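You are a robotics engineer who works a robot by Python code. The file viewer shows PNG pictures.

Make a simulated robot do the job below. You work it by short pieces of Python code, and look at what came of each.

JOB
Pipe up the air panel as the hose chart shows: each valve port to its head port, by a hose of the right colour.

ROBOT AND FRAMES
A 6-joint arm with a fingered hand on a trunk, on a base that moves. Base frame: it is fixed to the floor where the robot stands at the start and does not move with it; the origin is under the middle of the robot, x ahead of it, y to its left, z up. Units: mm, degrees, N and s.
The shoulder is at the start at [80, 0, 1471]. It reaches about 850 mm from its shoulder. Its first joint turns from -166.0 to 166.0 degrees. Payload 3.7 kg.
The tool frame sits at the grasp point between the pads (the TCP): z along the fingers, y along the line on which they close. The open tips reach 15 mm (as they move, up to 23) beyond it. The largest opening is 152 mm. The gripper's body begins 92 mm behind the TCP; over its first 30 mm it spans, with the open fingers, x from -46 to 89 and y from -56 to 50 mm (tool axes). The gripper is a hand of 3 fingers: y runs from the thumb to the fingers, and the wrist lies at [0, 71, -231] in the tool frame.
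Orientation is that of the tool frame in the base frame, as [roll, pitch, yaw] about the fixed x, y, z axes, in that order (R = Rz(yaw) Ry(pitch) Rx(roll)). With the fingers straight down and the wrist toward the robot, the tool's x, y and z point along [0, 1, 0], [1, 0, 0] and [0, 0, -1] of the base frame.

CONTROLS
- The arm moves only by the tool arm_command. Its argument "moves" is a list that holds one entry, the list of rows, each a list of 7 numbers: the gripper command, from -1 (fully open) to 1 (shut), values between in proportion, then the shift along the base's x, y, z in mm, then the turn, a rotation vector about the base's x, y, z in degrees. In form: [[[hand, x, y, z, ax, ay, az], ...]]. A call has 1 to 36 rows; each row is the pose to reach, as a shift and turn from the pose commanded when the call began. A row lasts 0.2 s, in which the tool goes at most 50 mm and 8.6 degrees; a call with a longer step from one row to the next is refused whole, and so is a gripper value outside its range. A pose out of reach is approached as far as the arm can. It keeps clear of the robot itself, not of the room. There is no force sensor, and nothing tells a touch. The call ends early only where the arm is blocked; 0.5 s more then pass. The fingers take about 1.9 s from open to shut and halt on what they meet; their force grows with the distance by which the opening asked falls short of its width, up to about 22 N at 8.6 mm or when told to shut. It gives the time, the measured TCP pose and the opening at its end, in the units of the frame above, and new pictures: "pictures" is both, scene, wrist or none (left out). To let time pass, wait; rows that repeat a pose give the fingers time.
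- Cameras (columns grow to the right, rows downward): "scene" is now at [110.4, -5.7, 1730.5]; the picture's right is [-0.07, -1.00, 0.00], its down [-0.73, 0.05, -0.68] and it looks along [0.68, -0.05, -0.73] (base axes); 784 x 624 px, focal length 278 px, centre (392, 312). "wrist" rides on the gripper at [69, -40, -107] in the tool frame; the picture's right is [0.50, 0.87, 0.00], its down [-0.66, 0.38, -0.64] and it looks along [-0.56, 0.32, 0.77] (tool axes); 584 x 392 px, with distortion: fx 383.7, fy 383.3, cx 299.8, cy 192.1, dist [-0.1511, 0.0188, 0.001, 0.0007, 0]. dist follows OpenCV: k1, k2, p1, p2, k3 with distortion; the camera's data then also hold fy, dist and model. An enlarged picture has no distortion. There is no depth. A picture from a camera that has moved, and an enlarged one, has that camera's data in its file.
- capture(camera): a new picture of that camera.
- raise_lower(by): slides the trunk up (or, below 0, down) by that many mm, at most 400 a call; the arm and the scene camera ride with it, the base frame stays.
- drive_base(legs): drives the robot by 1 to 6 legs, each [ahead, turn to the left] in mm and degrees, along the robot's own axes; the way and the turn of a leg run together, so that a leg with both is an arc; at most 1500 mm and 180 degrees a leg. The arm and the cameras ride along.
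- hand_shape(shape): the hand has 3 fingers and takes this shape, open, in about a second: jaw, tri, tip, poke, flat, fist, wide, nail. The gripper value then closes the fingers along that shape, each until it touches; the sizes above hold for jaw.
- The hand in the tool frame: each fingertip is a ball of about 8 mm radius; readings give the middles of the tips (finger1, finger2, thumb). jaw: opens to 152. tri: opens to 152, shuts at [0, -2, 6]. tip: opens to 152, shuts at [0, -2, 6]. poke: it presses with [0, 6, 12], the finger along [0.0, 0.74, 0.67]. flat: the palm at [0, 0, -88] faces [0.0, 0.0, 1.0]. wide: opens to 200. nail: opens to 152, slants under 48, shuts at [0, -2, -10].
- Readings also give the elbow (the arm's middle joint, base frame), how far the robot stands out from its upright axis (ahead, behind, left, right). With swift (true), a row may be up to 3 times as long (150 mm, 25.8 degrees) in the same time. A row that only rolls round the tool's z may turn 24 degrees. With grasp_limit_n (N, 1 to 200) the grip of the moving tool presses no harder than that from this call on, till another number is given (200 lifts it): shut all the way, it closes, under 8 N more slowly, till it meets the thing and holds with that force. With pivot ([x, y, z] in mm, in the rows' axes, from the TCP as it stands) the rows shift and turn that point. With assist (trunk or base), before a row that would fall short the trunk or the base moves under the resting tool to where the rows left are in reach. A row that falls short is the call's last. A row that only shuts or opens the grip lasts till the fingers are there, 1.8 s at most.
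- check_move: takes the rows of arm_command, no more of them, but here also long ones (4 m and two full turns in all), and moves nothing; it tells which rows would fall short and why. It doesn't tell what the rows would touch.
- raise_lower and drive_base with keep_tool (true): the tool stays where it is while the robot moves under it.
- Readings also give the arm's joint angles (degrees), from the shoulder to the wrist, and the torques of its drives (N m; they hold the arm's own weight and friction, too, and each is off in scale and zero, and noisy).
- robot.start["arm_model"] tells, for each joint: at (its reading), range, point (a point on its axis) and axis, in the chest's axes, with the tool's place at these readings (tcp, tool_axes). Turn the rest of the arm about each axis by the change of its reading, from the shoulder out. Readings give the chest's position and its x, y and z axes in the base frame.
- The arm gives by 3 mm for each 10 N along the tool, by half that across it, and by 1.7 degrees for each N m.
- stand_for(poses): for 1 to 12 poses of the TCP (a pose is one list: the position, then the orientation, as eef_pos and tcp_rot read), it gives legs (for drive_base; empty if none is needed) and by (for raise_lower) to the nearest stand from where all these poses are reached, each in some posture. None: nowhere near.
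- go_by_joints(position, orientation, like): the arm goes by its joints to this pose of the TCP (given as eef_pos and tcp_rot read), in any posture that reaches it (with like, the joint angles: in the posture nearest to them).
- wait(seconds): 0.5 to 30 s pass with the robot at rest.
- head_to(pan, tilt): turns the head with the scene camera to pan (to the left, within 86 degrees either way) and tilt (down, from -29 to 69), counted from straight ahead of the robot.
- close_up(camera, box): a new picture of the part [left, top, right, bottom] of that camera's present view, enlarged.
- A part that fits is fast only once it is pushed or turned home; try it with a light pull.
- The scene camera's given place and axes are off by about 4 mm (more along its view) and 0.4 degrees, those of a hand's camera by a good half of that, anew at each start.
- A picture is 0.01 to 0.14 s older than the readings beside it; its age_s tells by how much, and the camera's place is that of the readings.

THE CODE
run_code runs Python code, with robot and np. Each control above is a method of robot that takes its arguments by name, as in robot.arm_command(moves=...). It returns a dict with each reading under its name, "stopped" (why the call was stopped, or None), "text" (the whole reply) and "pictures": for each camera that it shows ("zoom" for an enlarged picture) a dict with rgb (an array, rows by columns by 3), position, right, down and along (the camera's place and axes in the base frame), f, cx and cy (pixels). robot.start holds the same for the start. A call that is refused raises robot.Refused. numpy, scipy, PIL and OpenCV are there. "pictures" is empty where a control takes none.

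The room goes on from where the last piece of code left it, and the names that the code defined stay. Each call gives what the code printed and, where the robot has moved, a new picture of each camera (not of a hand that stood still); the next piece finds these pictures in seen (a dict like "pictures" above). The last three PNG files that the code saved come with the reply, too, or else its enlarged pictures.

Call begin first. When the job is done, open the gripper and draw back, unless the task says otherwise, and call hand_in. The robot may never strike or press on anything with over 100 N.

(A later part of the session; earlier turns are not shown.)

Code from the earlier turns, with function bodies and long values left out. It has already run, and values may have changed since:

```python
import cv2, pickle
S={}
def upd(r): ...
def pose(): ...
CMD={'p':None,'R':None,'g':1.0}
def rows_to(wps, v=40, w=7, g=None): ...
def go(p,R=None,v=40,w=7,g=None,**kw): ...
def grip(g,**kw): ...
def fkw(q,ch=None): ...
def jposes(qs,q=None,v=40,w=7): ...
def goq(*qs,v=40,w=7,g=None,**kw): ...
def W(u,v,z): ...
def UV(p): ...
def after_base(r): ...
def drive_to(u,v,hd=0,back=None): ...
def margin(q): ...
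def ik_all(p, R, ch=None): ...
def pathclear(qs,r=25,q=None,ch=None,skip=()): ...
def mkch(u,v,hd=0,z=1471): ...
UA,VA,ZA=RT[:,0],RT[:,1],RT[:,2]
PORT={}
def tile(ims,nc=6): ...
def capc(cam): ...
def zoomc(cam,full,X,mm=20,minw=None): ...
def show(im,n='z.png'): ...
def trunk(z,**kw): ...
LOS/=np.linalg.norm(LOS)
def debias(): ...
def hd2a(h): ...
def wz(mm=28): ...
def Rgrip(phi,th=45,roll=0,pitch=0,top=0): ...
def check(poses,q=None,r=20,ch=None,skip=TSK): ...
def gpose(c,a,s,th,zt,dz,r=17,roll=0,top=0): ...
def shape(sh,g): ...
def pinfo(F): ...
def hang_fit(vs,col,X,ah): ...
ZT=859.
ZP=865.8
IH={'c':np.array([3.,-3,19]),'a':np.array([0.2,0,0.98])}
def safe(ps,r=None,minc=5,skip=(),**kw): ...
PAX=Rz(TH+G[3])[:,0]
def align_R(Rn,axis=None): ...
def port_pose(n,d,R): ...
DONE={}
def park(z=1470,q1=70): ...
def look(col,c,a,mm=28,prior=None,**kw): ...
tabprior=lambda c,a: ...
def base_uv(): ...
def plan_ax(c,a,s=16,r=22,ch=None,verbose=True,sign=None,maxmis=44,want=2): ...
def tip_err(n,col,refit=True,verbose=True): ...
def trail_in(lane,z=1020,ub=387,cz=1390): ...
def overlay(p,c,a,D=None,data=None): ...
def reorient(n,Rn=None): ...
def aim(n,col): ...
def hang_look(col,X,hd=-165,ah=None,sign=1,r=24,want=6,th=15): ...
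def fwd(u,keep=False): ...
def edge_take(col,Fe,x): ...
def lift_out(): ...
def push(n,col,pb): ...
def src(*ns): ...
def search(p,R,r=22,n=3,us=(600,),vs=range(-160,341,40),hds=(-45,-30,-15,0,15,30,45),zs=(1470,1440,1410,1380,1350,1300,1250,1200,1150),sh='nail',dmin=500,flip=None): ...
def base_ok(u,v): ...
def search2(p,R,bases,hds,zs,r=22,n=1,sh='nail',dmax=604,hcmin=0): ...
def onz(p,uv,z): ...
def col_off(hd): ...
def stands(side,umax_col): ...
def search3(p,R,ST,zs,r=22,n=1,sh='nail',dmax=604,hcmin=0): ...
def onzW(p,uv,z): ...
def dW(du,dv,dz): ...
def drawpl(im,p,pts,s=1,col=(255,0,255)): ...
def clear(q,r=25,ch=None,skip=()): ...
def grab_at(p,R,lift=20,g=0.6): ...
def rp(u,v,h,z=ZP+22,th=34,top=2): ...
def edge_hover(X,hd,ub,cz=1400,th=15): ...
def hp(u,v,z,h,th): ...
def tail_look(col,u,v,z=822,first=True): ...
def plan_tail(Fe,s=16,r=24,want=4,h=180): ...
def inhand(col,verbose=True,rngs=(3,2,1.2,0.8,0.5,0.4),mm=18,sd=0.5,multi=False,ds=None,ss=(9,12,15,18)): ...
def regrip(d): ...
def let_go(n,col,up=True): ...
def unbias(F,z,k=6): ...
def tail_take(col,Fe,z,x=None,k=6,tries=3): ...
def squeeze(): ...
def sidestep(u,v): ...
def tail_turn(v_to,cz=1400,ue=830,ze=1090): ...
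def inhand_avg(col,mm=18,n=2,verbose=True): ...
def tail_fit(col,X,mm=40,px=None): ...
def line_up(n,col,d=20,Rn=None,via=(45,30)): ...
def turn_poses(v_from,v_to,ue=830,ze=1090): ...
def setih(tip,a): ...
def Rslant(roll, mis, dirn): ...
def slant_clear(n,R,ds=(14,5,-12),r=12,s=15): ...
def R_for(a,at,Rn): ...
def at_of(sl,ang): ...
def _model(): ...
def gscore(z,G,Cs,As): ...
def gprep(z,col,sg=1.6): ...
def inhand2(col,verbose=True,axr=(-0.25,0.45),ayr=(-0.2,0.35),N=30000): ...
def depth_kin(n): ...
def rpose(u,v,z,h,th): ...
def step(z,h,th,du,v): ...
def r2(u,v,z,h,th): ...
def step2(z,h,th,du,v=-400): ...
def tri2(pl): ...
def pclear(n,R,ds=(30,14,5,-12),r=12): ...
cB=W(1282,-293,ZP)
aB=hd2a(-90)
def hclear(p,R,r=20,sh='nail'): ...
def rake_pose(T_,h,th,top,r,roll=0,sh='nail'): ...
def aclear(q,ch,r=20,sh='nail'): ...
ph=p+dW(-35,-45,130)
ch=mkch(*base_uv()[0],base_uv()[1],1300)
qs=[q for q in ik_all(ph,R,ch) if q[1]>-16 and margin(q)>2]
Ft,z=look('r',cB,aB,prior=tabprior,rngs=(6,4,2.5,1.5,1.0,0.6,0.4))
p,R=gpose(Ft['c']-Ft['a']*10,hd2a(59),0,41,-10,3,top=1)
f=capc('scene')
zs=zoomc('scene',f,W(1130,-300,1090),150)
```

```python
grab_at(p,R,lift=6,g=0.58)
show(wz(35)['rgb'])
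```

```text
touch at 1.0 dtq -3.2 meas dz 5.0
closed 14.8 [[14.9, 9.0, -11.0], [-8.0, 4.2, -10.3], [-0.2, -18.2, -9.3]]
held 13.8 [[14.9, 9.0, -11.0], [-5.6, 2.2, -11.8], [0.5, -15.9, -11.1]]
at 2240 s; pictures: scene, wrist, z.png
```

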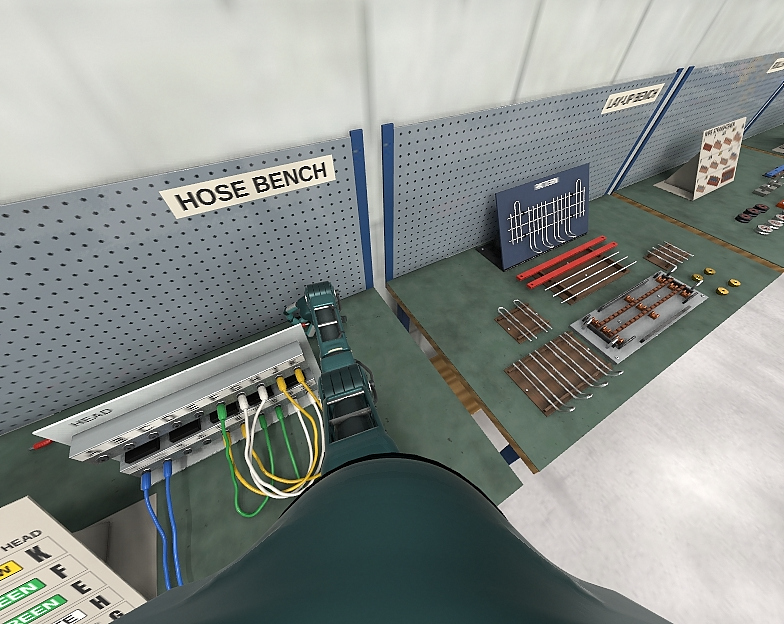

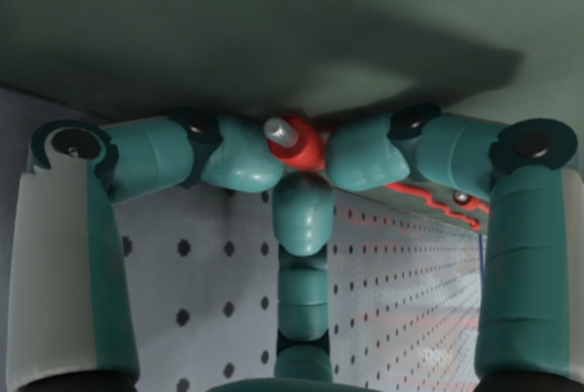

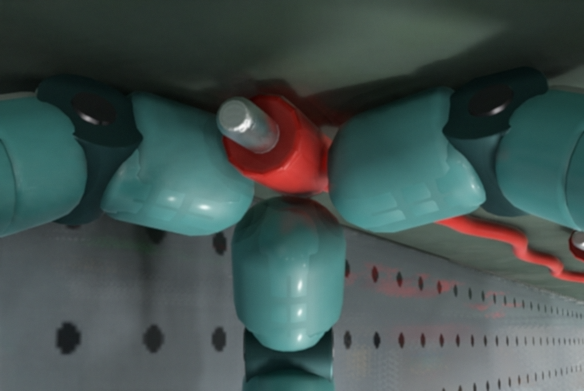

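```python
def rp1(u,v,h,z=ZP+16,th=41): return gpose(W(u,v,z),hd2a(h),0,th,-10,3,top=1)
ps=rows_to([rp1(1272,-300,62),rp1(1262,-360,68),rp1(1255,-440,68)],v=9,w=3); print(check(ps,r=16))
safe(ps,r=16,quiet=True); print(S['grip_width'],S['fingertips'])
ps2=rows_to([rp1(1235,-500,60),rp1(1180,-520,45),rp1(1100,-520,30)],v=10,w=3); print(check(ps2,r=16))
show(wz(45)['rgb'])
```

```text
{'q': [-1, 60, 20, 25, -49, -156], 'margin': 16.3, 'err': 0.0, 'clear': (14.0, 'j2', 'peg'), 'jump': 7.2}
12.2 [[14.1, 8.0, -11.1], [-4.3, 3.6, -10.4], [0.3, -15.9, -10.1]]
{'q': [11, 23, 93, 4, -78, -118], 'margin': 17.0, 'err': 0.0, 'clear': (28.8, 'j2', 'table'), 'jump': 13.0}
at 2244 s; pictures: scene, wrist, z.png
```

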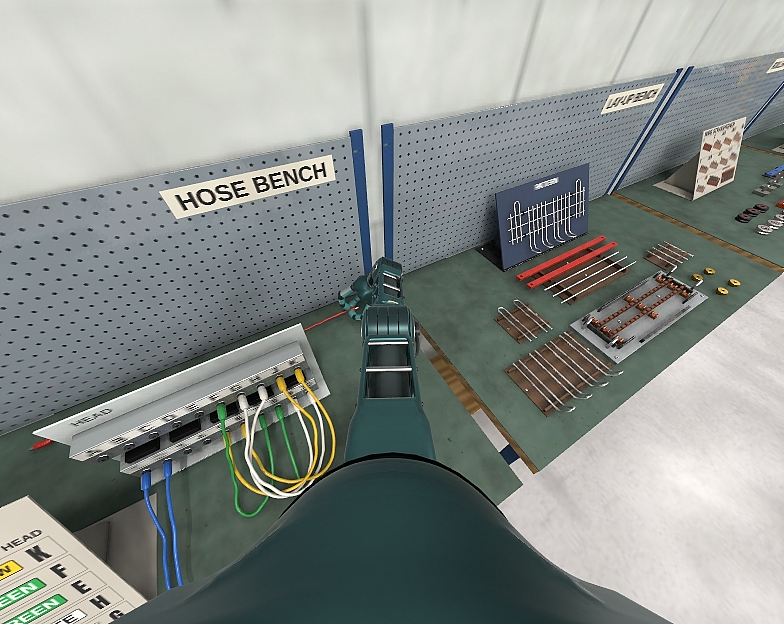

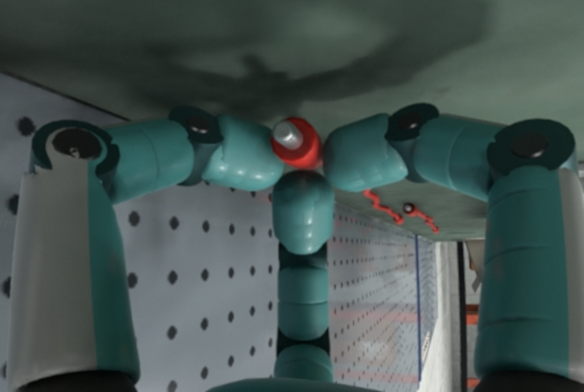

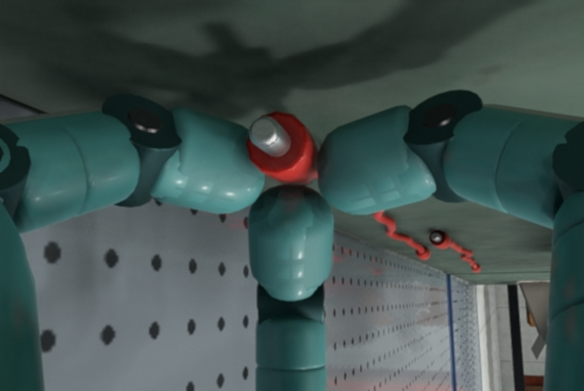

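```python
safe(ps2,r=16,quiet=True); print(S['grip_width'],S['fingertips'])
ps3=rows_to([rp1(1050,-520,20,th=38)],v=10,w=3); print(check(ps3,r=16)); safe(ps3,r=16,quiet=True)
show(wz(55)['rgb'])
```

```text
11.7 [[14.1, 8.0, -11.1], [-4.3, 3.6, -10.4], [0.3, -15.9, -10.1]]
{'q': [12, 16, 105, -4, -85, -112], 'margin': 30.4, 'err': 0.0, 'clear': (29.2, 'j2', 'table'), 'jump': 2.6}
at 2250 s; pictures: scene, wrist, z.png
```

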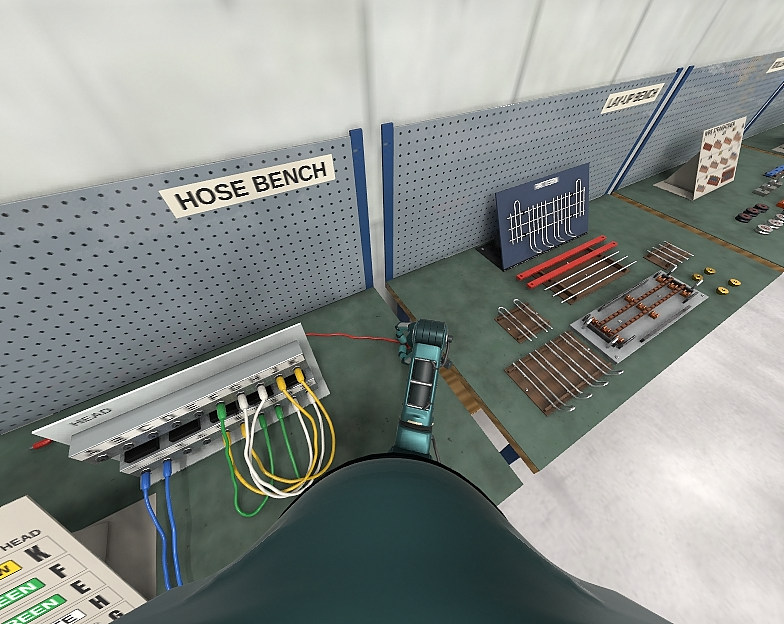

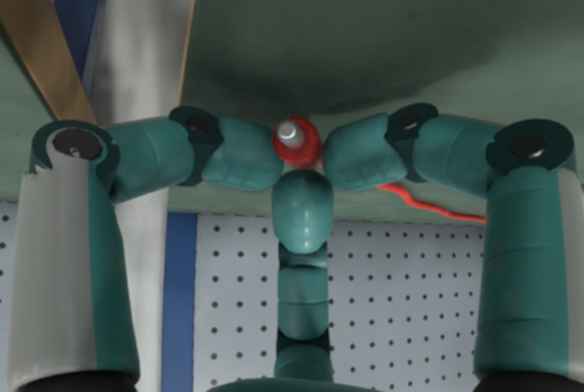

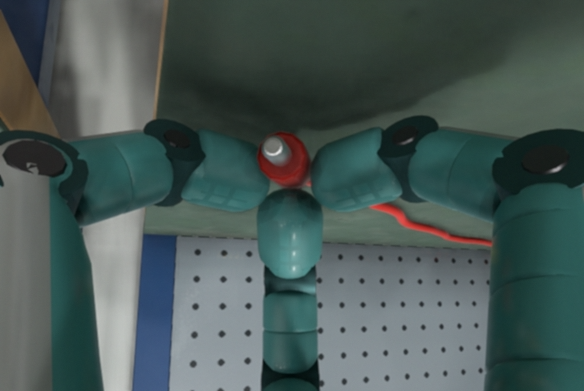

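```python
after_base(robot.drive_base(legs=[[0,float(-base_uv()[1])]],keep_tool=True)); print(UV(pose()[0]))
safe(rows_to([rp1(1030,-515,10,th=38,z=ZP+20)],v=10,w=3),r=16,quiet=True)
fwd(400); print(UV(pose()[0]),S['grip_width'])
f=capc('scene'); zs=zoomc('scene',f,W(1050,-400,866),280); show(zs['rgb'],'s.png')
```

```text
base uv [ 591.57 -206.91] hd 0.1 stop None chest z 1298.8 out [502.0, 268.0, 304.0, 390.0]
[1063.46 -516.21  882.2 ]
base uv [ 395.3  -207.75] hd -0.4 stop None chest z 1298.9 out [484.0, 268.0, 304.0, 381.0]
[ 849.05 -512.96  882.7 ] 11.9
at 2259 s; pictures: scene, wrist, s.png
```

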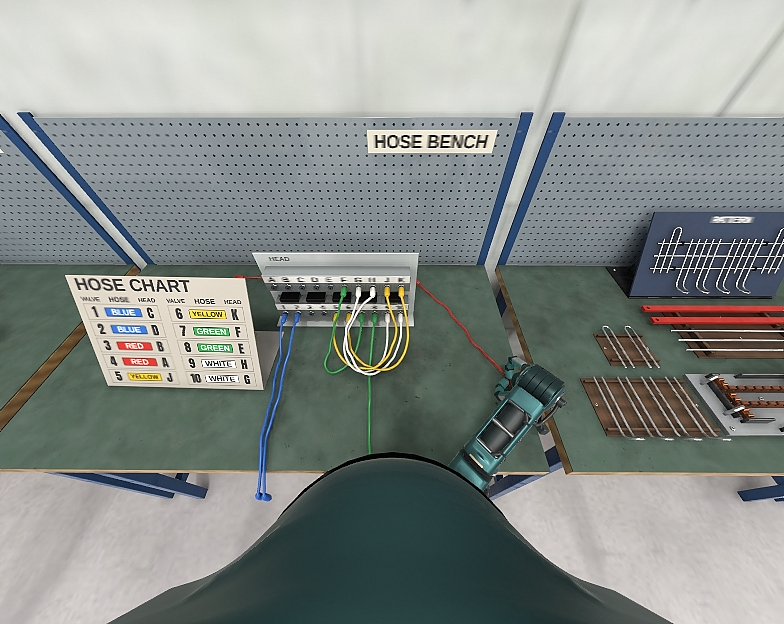

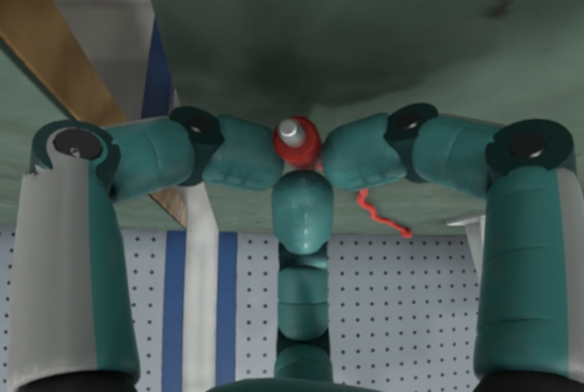

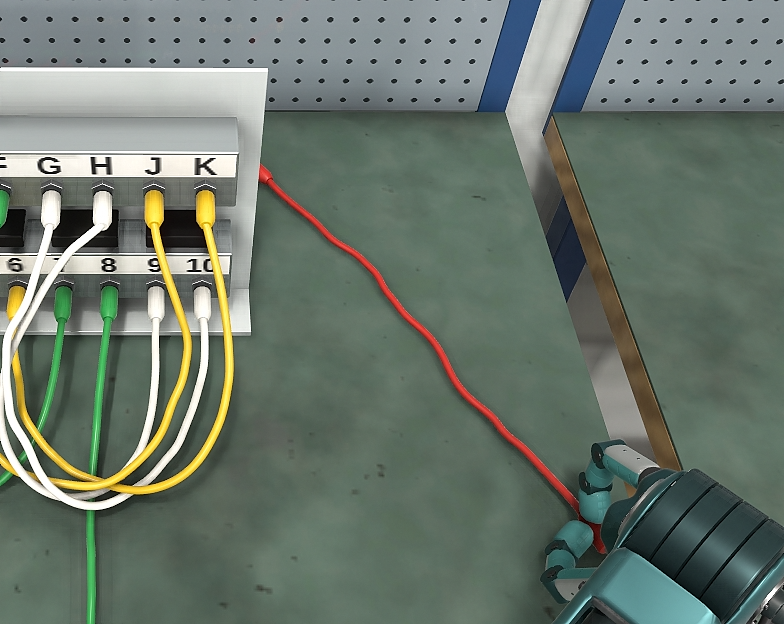

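```python
safe(rows_to([rp1(835,-490,8,th=38,z=ZP+20)],v=10,w=3),r=16,quiet=True)
fwd(230); u_=UV(pose()[0])[0]
safe(rows_to([rp1(u_-25,-430,5,th=38,z=ZP+20)],v=10,w=3),r=16,quiet=True)
fwd(100); print(UV(pose()[0]),S['grip_width'])
ps=rows_to([rp1(515,-412,5,th=42,z=ZP+12),rp1(520,-412,5,th=58,z=840),rp1(540,-412,5,th=76,z=800)],v=10,w=3); print(check(ps,r=16))
safe(ps,r=16,quiet=True)
f=capc('scene'); zs=zoomc('scene',f,W(750,-400,850),280); show(zs['rgb'],'s.png')
```

```text
base uv [ 238.77 -208.01] hd 0.0 stop None chest z 1298.8 out [481.0, 268.0, 304.0, 356.0]
base uv [  96.42 -207.91] hd -0.2 stop None chest z 1299.0 out [464.0, 268.0, 304.0, 304.0]
[ 532.74 -429.79  888.4 ] 9.0
{'q': [46, -12, 96, 22, -27, -101], 'margin': 22.3, 'err': 0.0, 'clear': (101.2, 'j2', 'table'), 'jump': 6.5}
at 2269 s; pictures: scene, wrist, s.png
```

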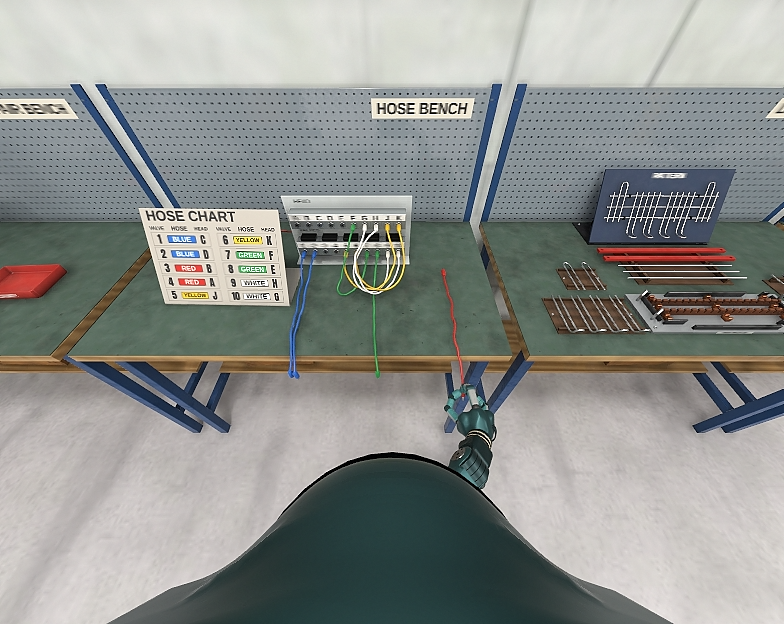

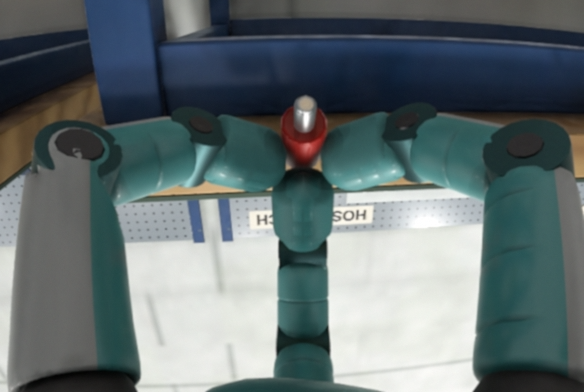

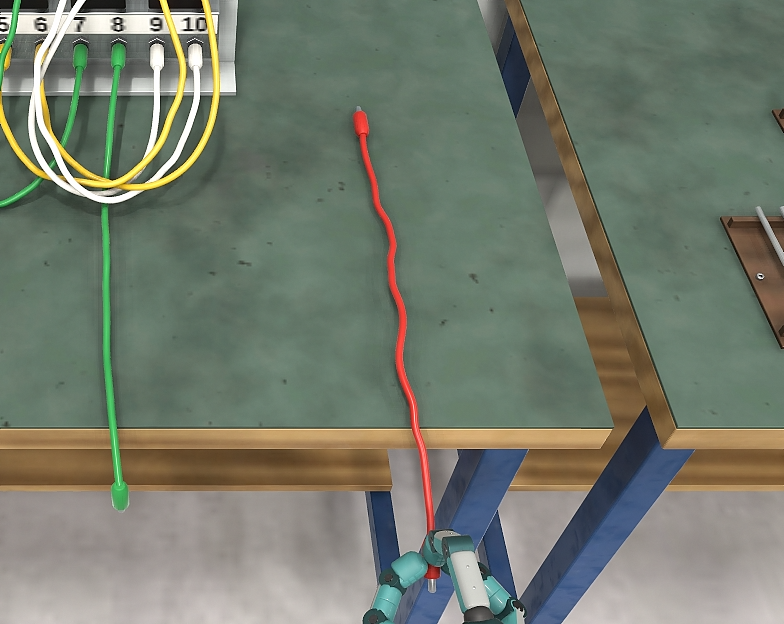

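```python
print(onzW(zs,(360,113),ZP))
grip(0.2,quiet=True); upd(robot.wait(seconds=1))
safe(rows_to([(CMD['p']-UA*45+[0,0,35],CMD['R'])],v=8,w=4),r=30,quiet=True); debias(); upd(robot.wait(seconds=1))
X0=W(555,-412,778)
f=capc('scene'); zs=zoomc('scene',f,X0,60); w=capc('wrist'); zw=zoomc('wrist',w,X0,55)
show(zs['rgb'],'s.png')
if zw: show(zw['rgb'],'w.png')
```

```text
[ 996.08 -398.62  865.8 ]
at 2274 s; pictures: scene, wrist, s.png
```

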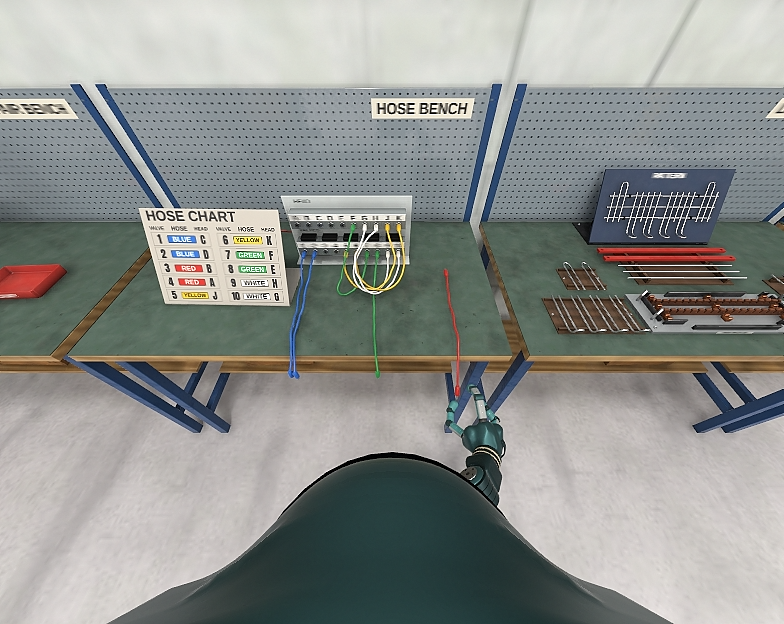

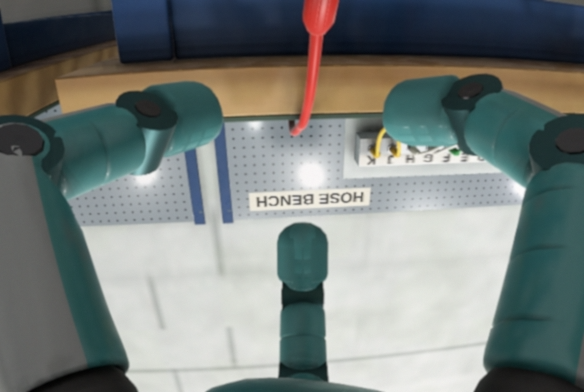

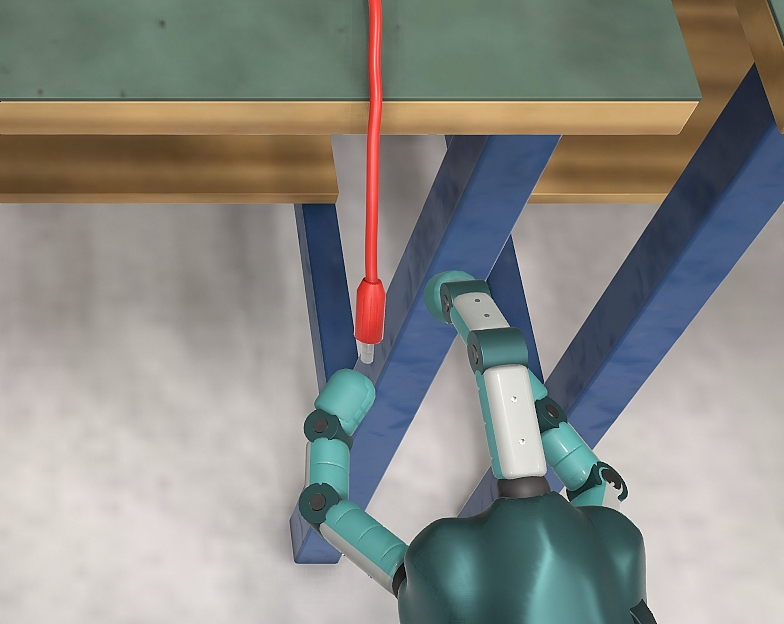

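```python
safe(rows_to([(CMD['p']-[0,0,45]-UA*10,CMD['R'])],v=10,w=4),r=30,quiet=True); debias()
f=capc('scene'); zs=zoomc('scene',f,X0,45); w=capc('wrist'); zw=zoomc('wrist',w,X0,45)
Fb=hang_fit([zs,zw],'r',X0,hd2a(180)-[0,0,1.4])
show(tile([cv2.resize(overlay(zs,Fb['c'],Fb['a']),(584,465)),cv2.resize(overlay(zw,Fb['c'],Fb['a']),(584,465))],2))
for ub,vb in((300,-208),(340,-208),(370,-100)):
    ch=mkch(ub,vb,0,1400); print(ub,vb); plan_ax(Fb['c'],Fb['a'],s=16,r=24,ch=ch,want=6,sign=1)
```

```text
init [ 553.77 -398.64  788.98] [0.9 0.9] areas [410, 226]
fit inl 106 / 186 [10, 19, 14, 50, 13, 0] rms 0.12 
plug [ 545.35 -398.11  775.59] heading 176.7 pitch -48.8
300 -208
cost,dh,el,mis,off,clear [46.8, 35, 80, 33, 0, 8.4] [ 42. -16. 106.   2. -54. 162.]
cost,dh,el,mis,off,clear [48.5, 30, 85, 37, 0, 14.0] [ 46. -17. 106.   6. -52. 163.]
cost,dh,el,mis,off,clear [49.1, 40, 80, 34, 0, 6.6] [ 44. -16. 106.   6. -54. 155.]
340 -208
370 -100
cost,dh,el,mis,off,clear [28.3, 15, 70, 22, 0, 6.7] [ 59.  -5.  95. -10. -58. 167.]
cost,dh,el,mis,off,clear [31.1, 20, 70, 23, 0, 7.0] [ 59.  -6.  96.  -7. -57. 160.]
cost,dh,el,mis,off,clear [31.9, 15, 70, 22, 3, 8.8] [ 59.  -5.  95. -10. -58. 166.]
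at 2276 s; pictures: scene, wrist, z.png
```

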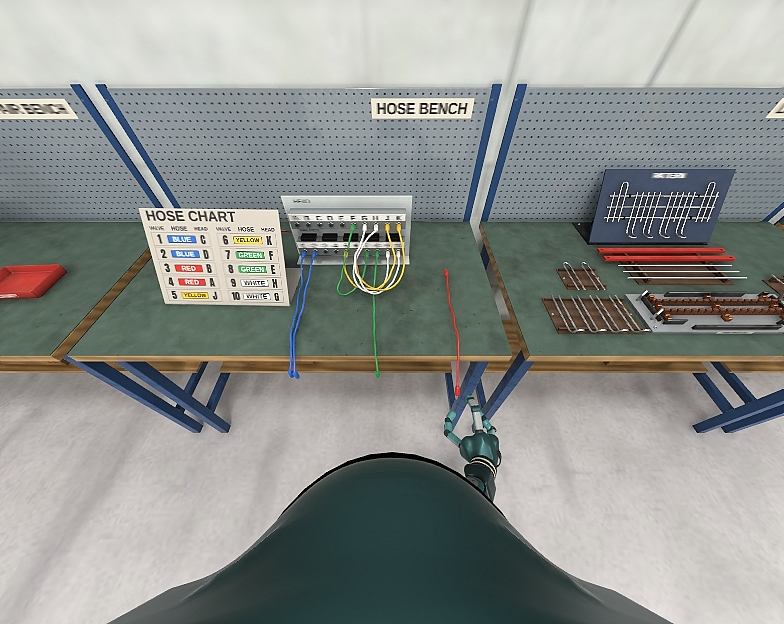

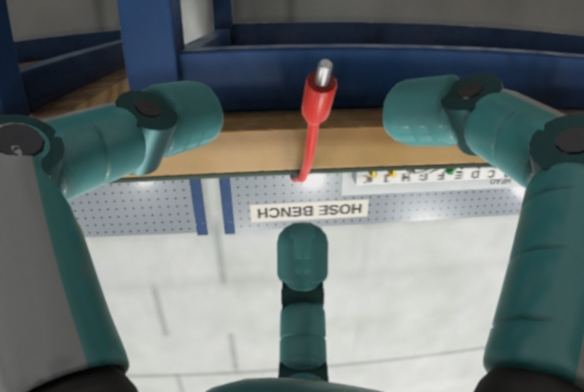

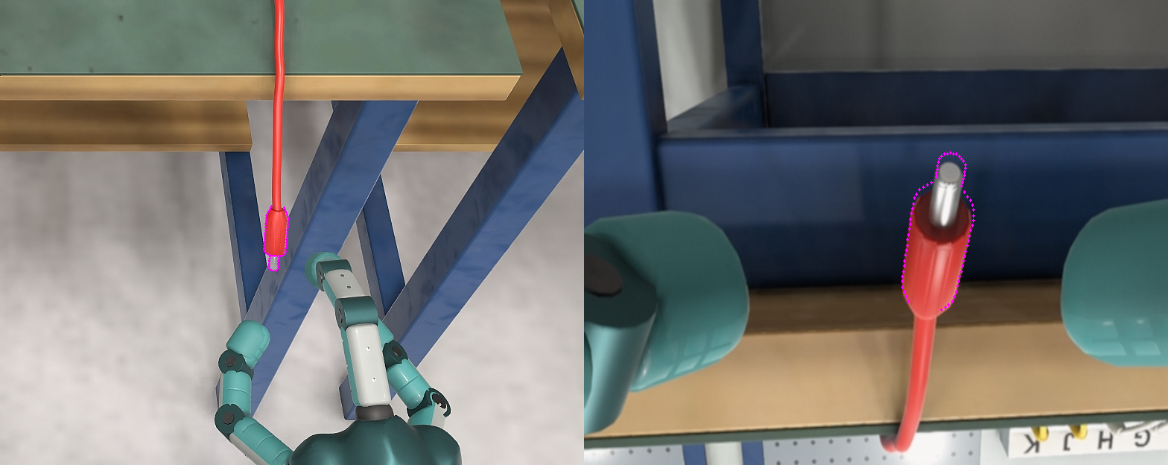

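```python
go(CMD['p']-UA*15+[0,0,20],CMD['R'],v=10,quiet=True)
trunk(1478); shape('tri',0.0); debias()
X=Fb['c']-Fb['a']*12
R=Rgrip(-168,15); ch=mkch(370,-100,0,1400); q=[q for q in ik_all(X-R@LOS*105+[0,0,90],R,ch) if q[5]<0 and abs(q[0])<100 and q[1]>-18][0]
print(np.round(q),pathclear([q],45)); ps=jposes([q],v=30,w=7); print(min(p_[2] for p_,_ in ps),max(UV(p_)[0] for p_,_ in ps))
goq(q,quiet=True); debias()
drive_to(250,-100,0); trunk(1400)
edge_hover(X,-168,370)
Fe,z,res=hang_look('r',X,hd=-168,ah=Fb['a']); show(overlay(z,Fe['c'],Fe['a']))
```

```text
[ 67.   8.   0. 120.   0. -93. 156.] (176.3, 'tip', 'table')
1009.1955534305114 496.02782128906057
[[0, 35.292510249105334], [187.70409085984303, 0], [0, -35.092510249105345]]
base uv [250.65 -99.89] hd -1.9 stop None chest z 1478.5 out [268.0, 268.0, 304.0, 450.0]
[ 64.94   6.84   0.   120.77   0.14 -93.01 156.56]
(180.0, 'dist', 'table')
base uv [ 368.51 -105.  ] hd -1.9 stop None chest z 1398.7 out [276.0, 268.0, 304.0, 441.0]
92 [12, 4, 19, 36, 16, 0] plug [ 545.13 -395.82  772.93] heading 178.9 pitch -47.5
102 [12, 10, 19, 36, 16, 0] plug [ 545.02 -394.5   770.61] heading 178.8 pitch -47.4
cost,dh,el,mis,off,clear [32.0, 10, 75, 28, 0, 11.1] [ 59.  -7.  97.  -6. -56. 168.]
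cost,dh,el,mis,off,clear [34.4, 15, 75, 28, 0, 11.2] [ 60.  -8.  98.  -2. -55. 161.]
cost,dh,el,mis,off,clear [35.6, 10, 75, 28, 3, 13.5] [ 59.  -8.  98.  -6. -56. 167.]
at 2301 s; pictures: scene, wrist, z.png
```

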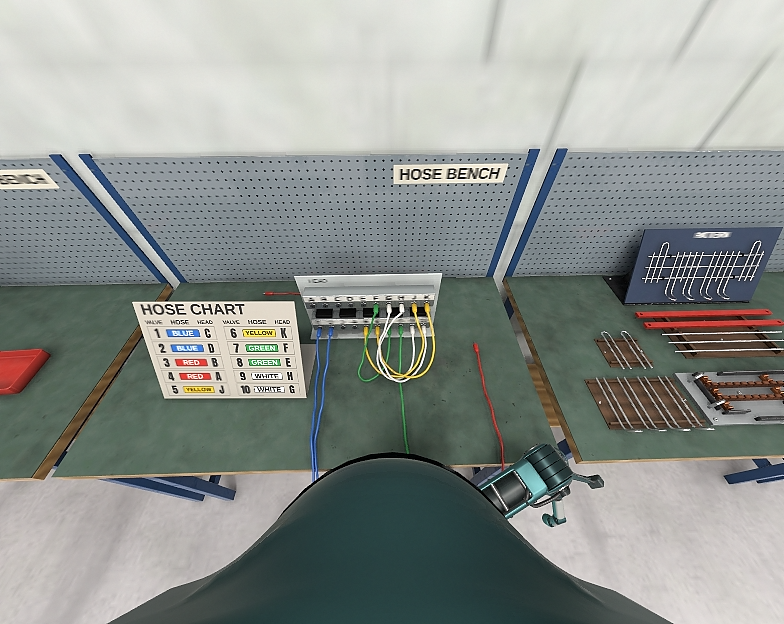

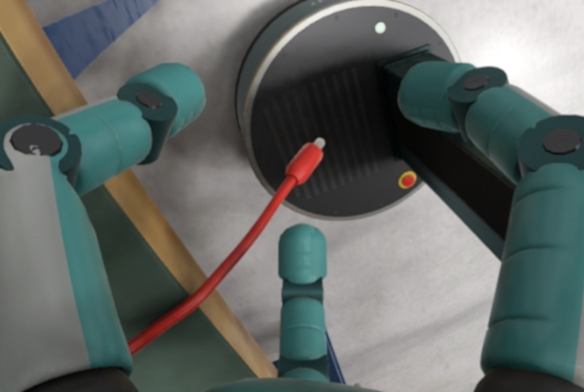

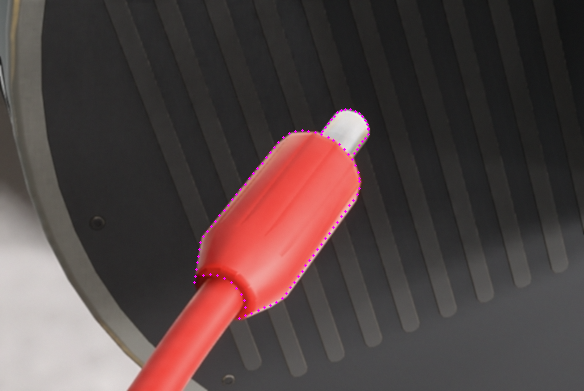

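```python
edge_take('r',Fe,res[0])
```

```text
98 [12, 7, 20, 35, 16, 1] plug [ 544.59 -395.6   771.47] heading 178.5 pitch -47.3
F [-1.43  0.7   0.51]
71 [7, 4, 11, 28, 15, 0] plug [ 546.73 -396.34  773.21] heading 179.2 pitch -47.5
residual (tool) [0.99 1.98 1.25]
[[11.4, 5.8, 5.8], [-13.0, 7.0, 5.4], [0.0, -12.6, 5.0]] 11.6
[[11.4, 5.8, 5.8], [-11.4, 7.1, 5.8], [0.5, -11.5, 5.5]] 10.6
[[9.9, 6.2, 5.5], [-11.7, 6.7, 4.4], [0.5, -11.5, 5.5]] 10.8
in hand tip [ 8.76  1.57 30.82] a [0.358, 0.037, 0.933] s 15.5 w 10.8 cc [-1.03  0.66] 32 [4, 3, 0, 5, 11, 1]
at 2312 s; pictures: scene, wrist, z.png
```

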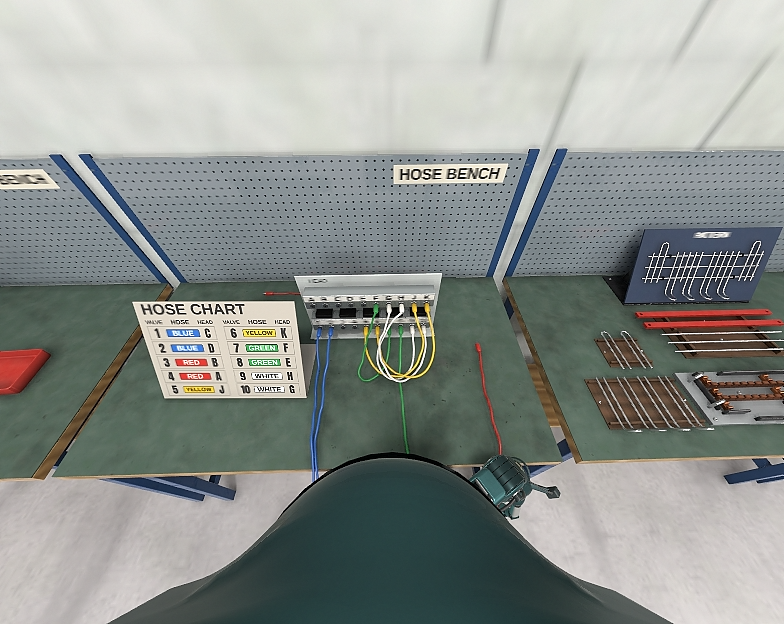

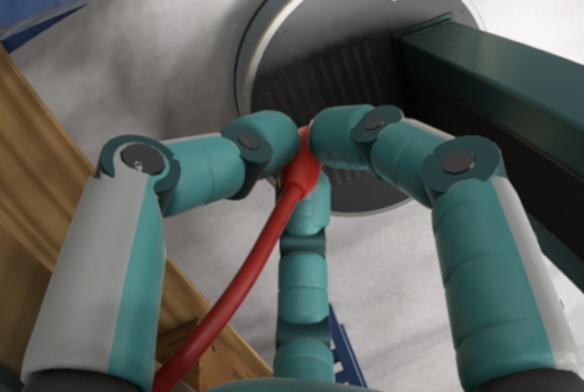

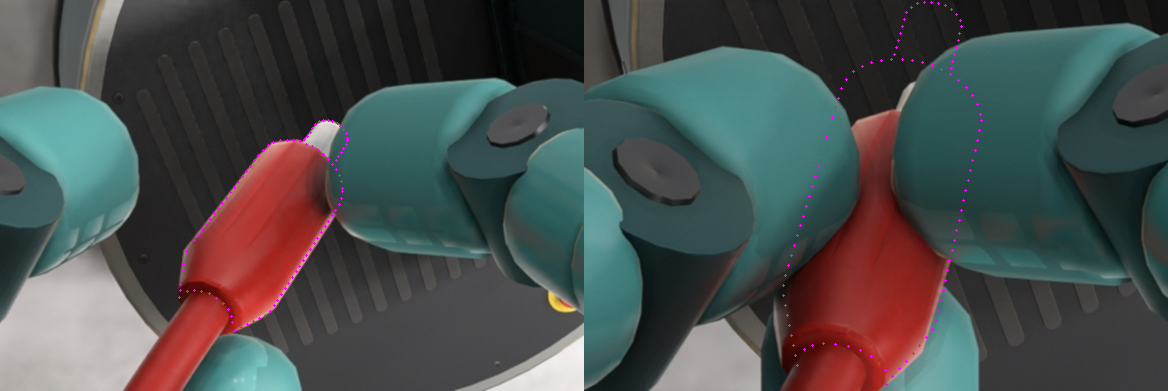

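```python
zt=inhand2('r',ayr=(-0.2,0.45)); show(overlay(zt,IH['c'],IH['a']))
```

```text
tip [ 1.67  4.58 27.03] a [0.114, 0.164, 0.98] slant 11.5 at 55 s,cr,cl [10.35  0.02  0.29] score 26.7 sd [1.07 0.09 0.28] w 10.8
at 2312 s; pictures: z.png
```

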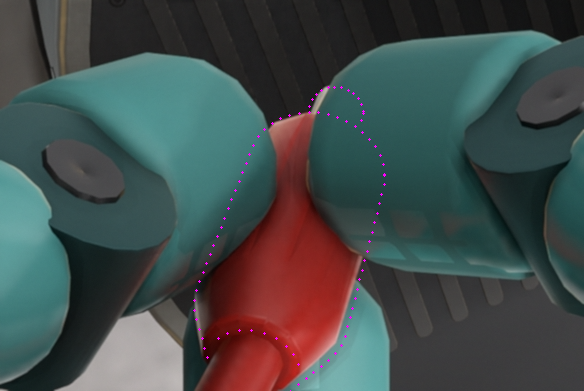

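```python
im=regrip([1.8,-1.2,-4.6]); squeeze(); zt=inhand2('r',ayr=(-0.2,0.45)); show(tile([im,overlay(zt,IH['c'],IH['a'])],2))
```

```text
[[11.3, 7.6, 6.1], [-11.5, 6.8, 5.3], [0.1, -13.2, 5.8]] 11.5 (array([0.15, 0.19]), np.float64(13.390725304243126), np.float64(5.733333333333333))
[[10.9, 5.7, 5.3], [-11.0, 6.1, 5.3], [-0.2, -11.7, 4.3]] 11.9
tip [ 5.13  4.13 30.86] a [0.196, 0.131, 0.972] slant 13.6 at 34 s,cr,cl [14.65 -0.01  0.16] score 30.6 sd [0.11 0.09 0.22] w 11.9
at 2321 s; pictures: scene, wrist, z.png
```

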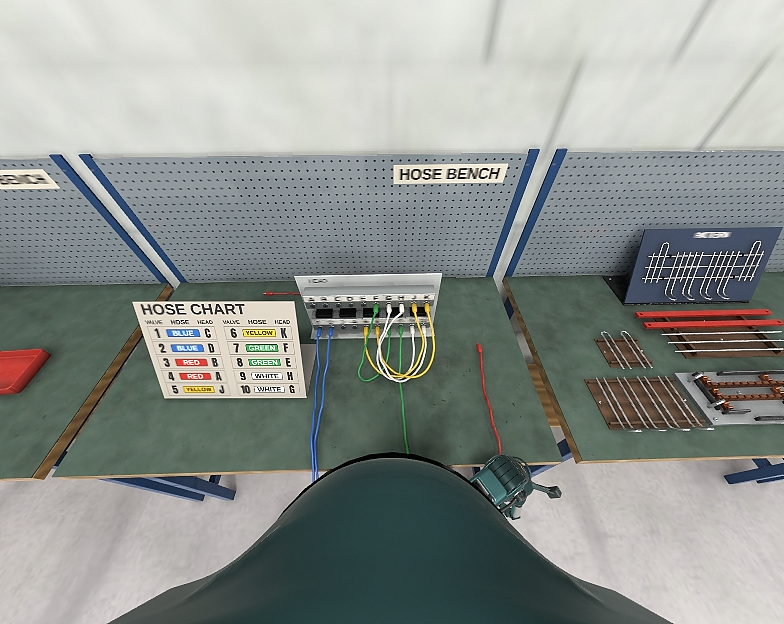

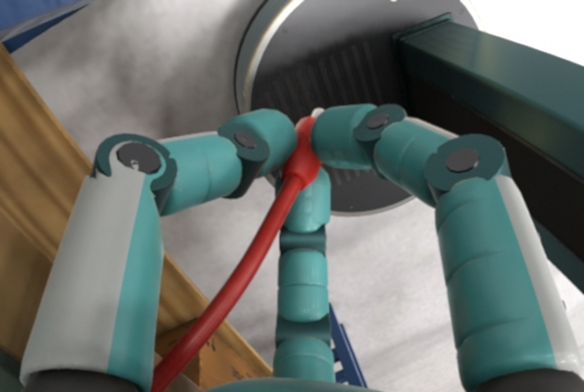

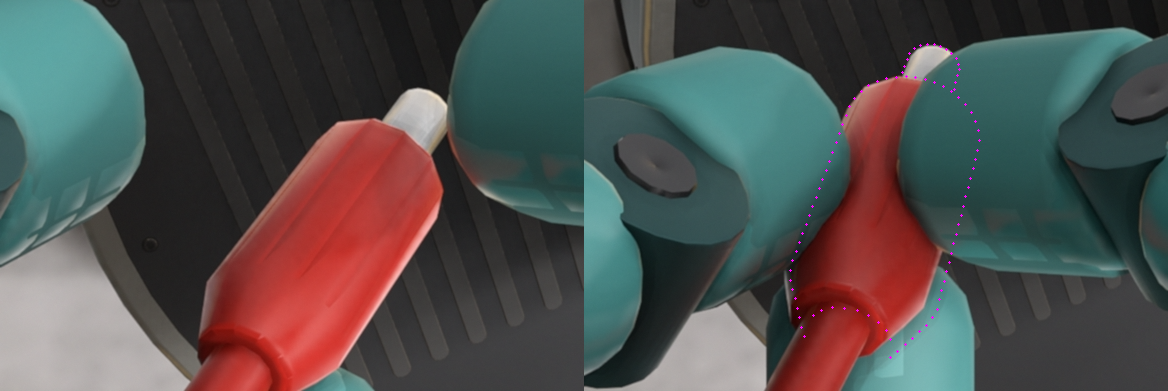

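```python
lift_out()
drive_to(-10,30,0); upd(robot.wait(seconds=2))
zt=inhand2('r'); show(overlay(zt,IH['c'],IH['a']))
for rl in(0,10,15,20,25,30):
    R=align_R(Rslant(rl,0,0)); print(rl,pclear('b3',R),pclear('b3',R,ds=(5,-12,-25),r=22))
safe(rows_to([(W(base_uv()[0][0]+560,-35,1330),Rgrip(0,88))],v=25,w=6),quiet=True); upd(robot.wait(seconds=2))
```

```text
base uv [ 280.54 -106.  ] hd -1.8 stop None chest z 1468.9 out [269.0, 268.0, 304.0, 384.0]
base uv [  0.35 -96.62] hd -1.8 stop None chest z 1469.6 out [575.0, 268.0, 304.0, 304.0]
[[0, -83.52792636425544], [-127.04667420572898, 0], [0, 85.3279263642554]]
base uv [-2.61 26.97] hd 0.1 stop None chest z 1468.9 out [575.0, 268.0, 304.0, 304.0]
tip [ 2.18  0.38 31.41] a [0.054, 0.01, 0.998] slant 3.2 at 11 s,cr,cl [14.51 -0.1   0.15] score 31.7 sd [0.14 0.08 0.21] w 11.9
0 (-4.5, 'cam', 'chart', 5) (-4.5, 'cam', 'chart', 5)
10 (5.1, 'cam', 'chart', 5) (5.1, 'cam', 'chart', 5)
15 (10.6, 'cam', 'chart', -12) (10.6, 'cam', 'chart', -12)
20 (16.5, 'cam', 'chart', -12) (11.1, 'j2', 'table', 5)
25 (16.4, 'j2', 'table', -12) (8.2, 'j2', 'table', -25)
30 (14.2, 'j2', 'table', 30) (5.6, 'j2', 'table', -25)
at 2359 s; pictures: scene, wrist, z.png
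```

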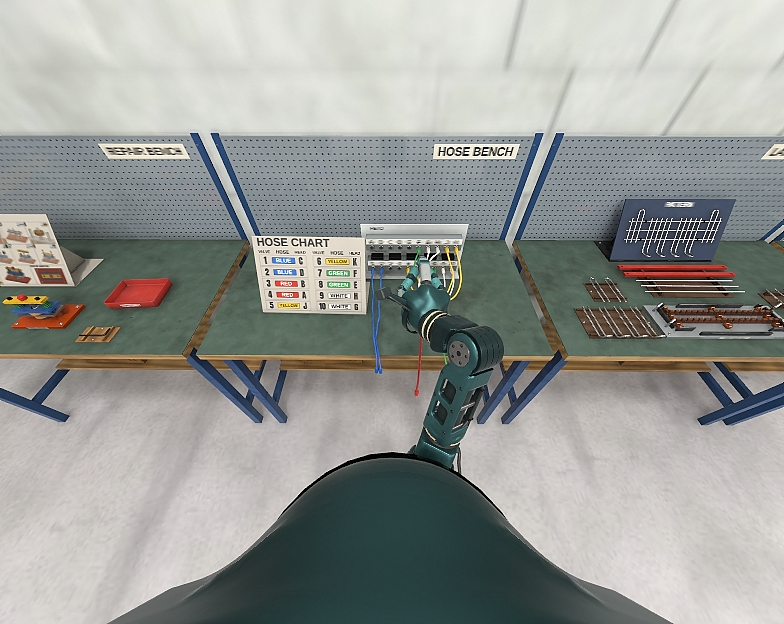

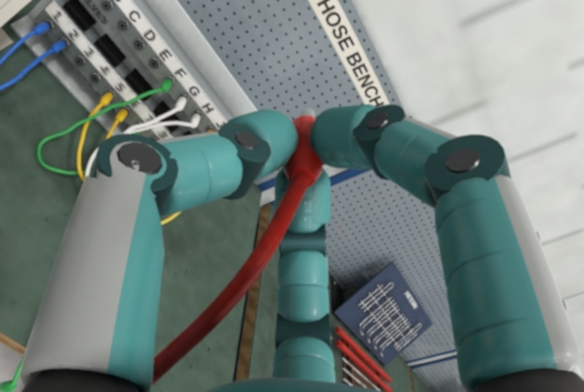

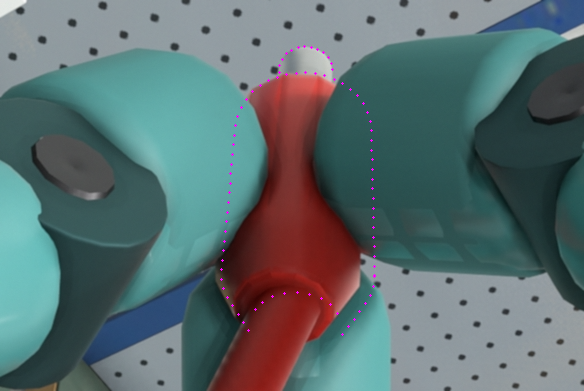

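```python
trail_in(-20,z=1030,ub=320,cz=1390)
Rn=Rslant(18,0,0); Ri=align_R(Rn)
safe(rows_to([(W(880,5,1020),Ri)],v=12,w=5),r=12,quiet=True)
trunk(1350,keep_tool=True); fwd(385)
safe(rows_to([(port_pose('b3',50,Ri)+dW(0,-4,35),Ri),(port_pose('b3',22,Ri),Ri)],v=12,w=5),r=12,minc=1,quiet=True); debias()
zt=inhand2('r'); e,_,ks=tip_err('b3','r',refit=False); print(pclear('b3',align_R(CMD['R'])))
show(overlay(zt,IH['c'],IH['a']))
```

```text
base uv [330.77  29.7 ] hd -0.3 stop None chest z 1390.3 out [578.0, 268.0, 304.0, 304.0]
base uv [389.83  23.66] hd -0.2 stop None chest z 1350.7 out [569.0, 268.0, 304.0, 304.0]
tip [ 1.92  0.35 32.15] a [0.048, -0.004, 0.999] slant 2.8 at -5 s,cr,cl [14.74 -0.15  0.06] score 31.7 sd [0.13 0.09 0.25] w 11.7
rings ['b3'] tip - port [-20.75  -0.21   0.09] heading 0.8 pitch -0.6
(12.2, 'cam', 'chart', -12)
at 2380 s; pictures: scene, wrist, z.png
```

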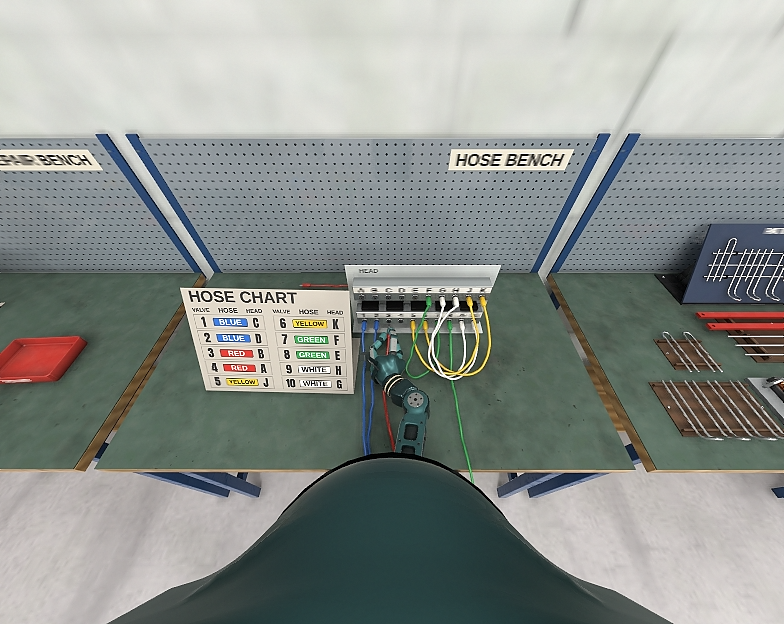

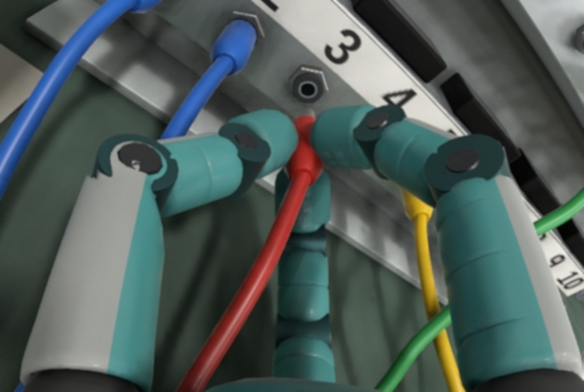

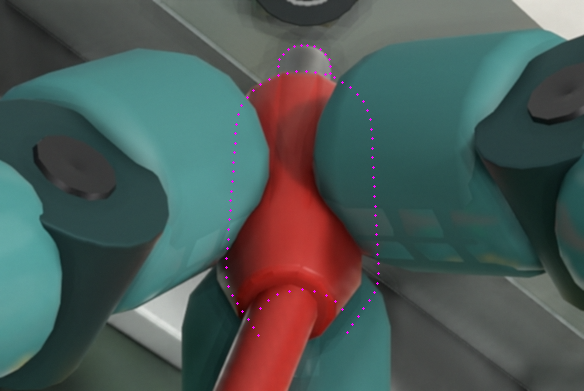

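```python
reorient('b3'); pb=aim('b3','r'); im0=wz(22)['rgb']
ok,im=push('b3','r',pb); print(ok, depth_kin('b3'))
show(tile([im0,im],2))
```

```text
rings ['b3'] tip - port [-10.38   0.67   0.59] heading 0.3 pitch 0.1
rings ['b3'] tip - port [-10.79   0.81  -0.04] heading 0.2 pitch 0.1
entry [(0, -1.7), (3, -3.5), (6, -8.1)] tip [2.35 0.59 0.08] F [-8.12  0.11  1.42]
push [(10, -11, None), (13, -16, 6.4), (16, -19, 6.6), (19, -14, 10.5), (22, -22, 10.8), (25, -30, 11.4), (28, -31, 11.6)]
pull F [7.54 2.87 0.77] tip [9.63 0.41 0.76]
True 8.961900475322386
at 2393 s; pictures: scene, wrist, z.png
```

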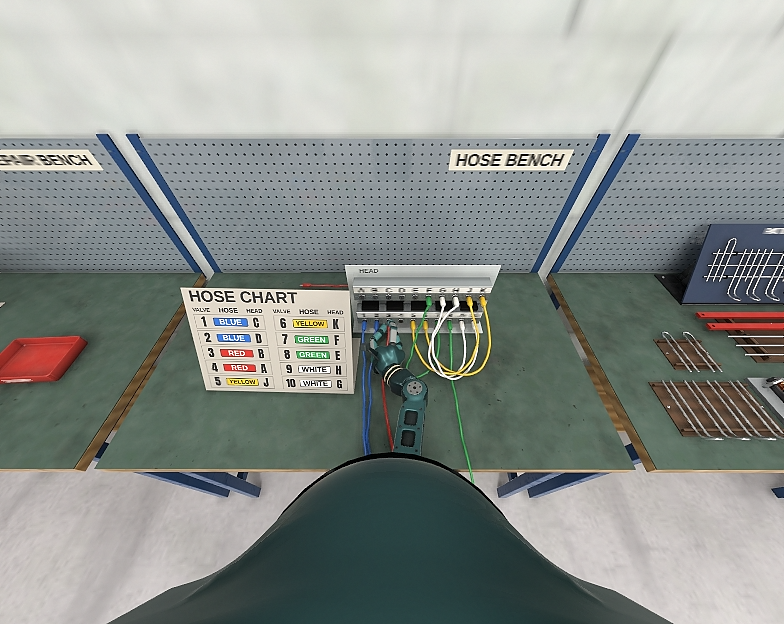

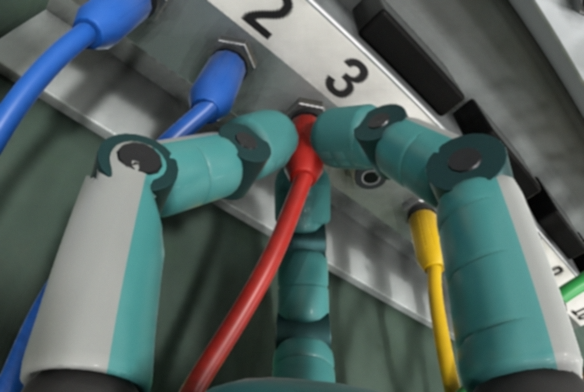

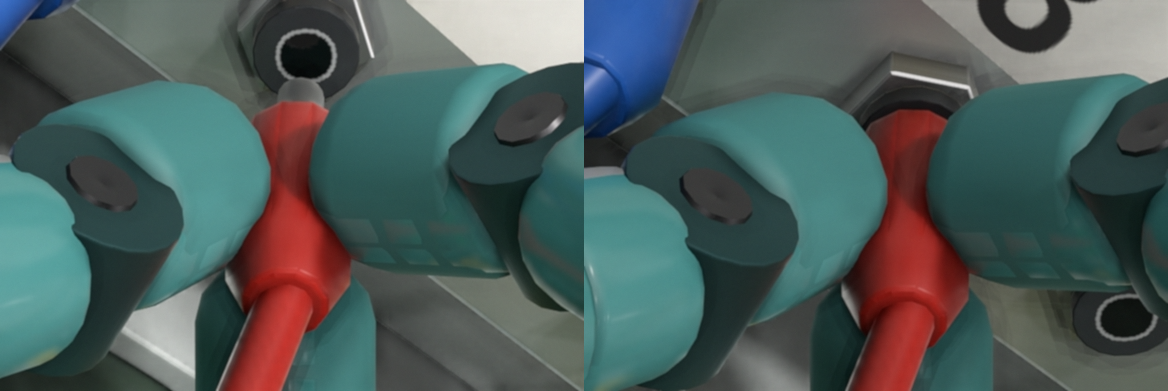

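```python
DONE['b3']='r'; grip(0.65,quiet=True)
pA=CMD['p'].copy(); R=CMD['R']
go(pA+dW(-28,-1,3),R,v=7,quiet=True); z=zoomc('wrist',capc('wrist'),PORT['b3']-PAX*12+VA*15,40)
ps=rows_to([(pA+dW(-90,-6,25),R),(pA+dW(-125,-10,78),R),(pA+dW(-125,-15,150),R)],v=10)
print(check(ps,r=22)); safe(ps,r=22,minc=1,quiet=True); debias()
show(overlay(z,PORT['b3'],PAX))
park(1478,60); fwd(200)
f=capc('scene'); zs=zoomc('scene',f,W(800,0,880),300); show(zs['rgb'],'s.png')
```

```text
{'q': [20, -14, 130, 66, -68, 26], 'margin': 16.8, 'err': 0.0, 'clear': (18.6, 'j2', 'table'), 'jump': 3.0}
base uv [185.7   26.86] hd -0.4 stop None chest z 1475.2 out [376.0, 268.0, 304.0, 462.0]
at 2409 s; pictures: scene, wrist, z.png, s.png
```

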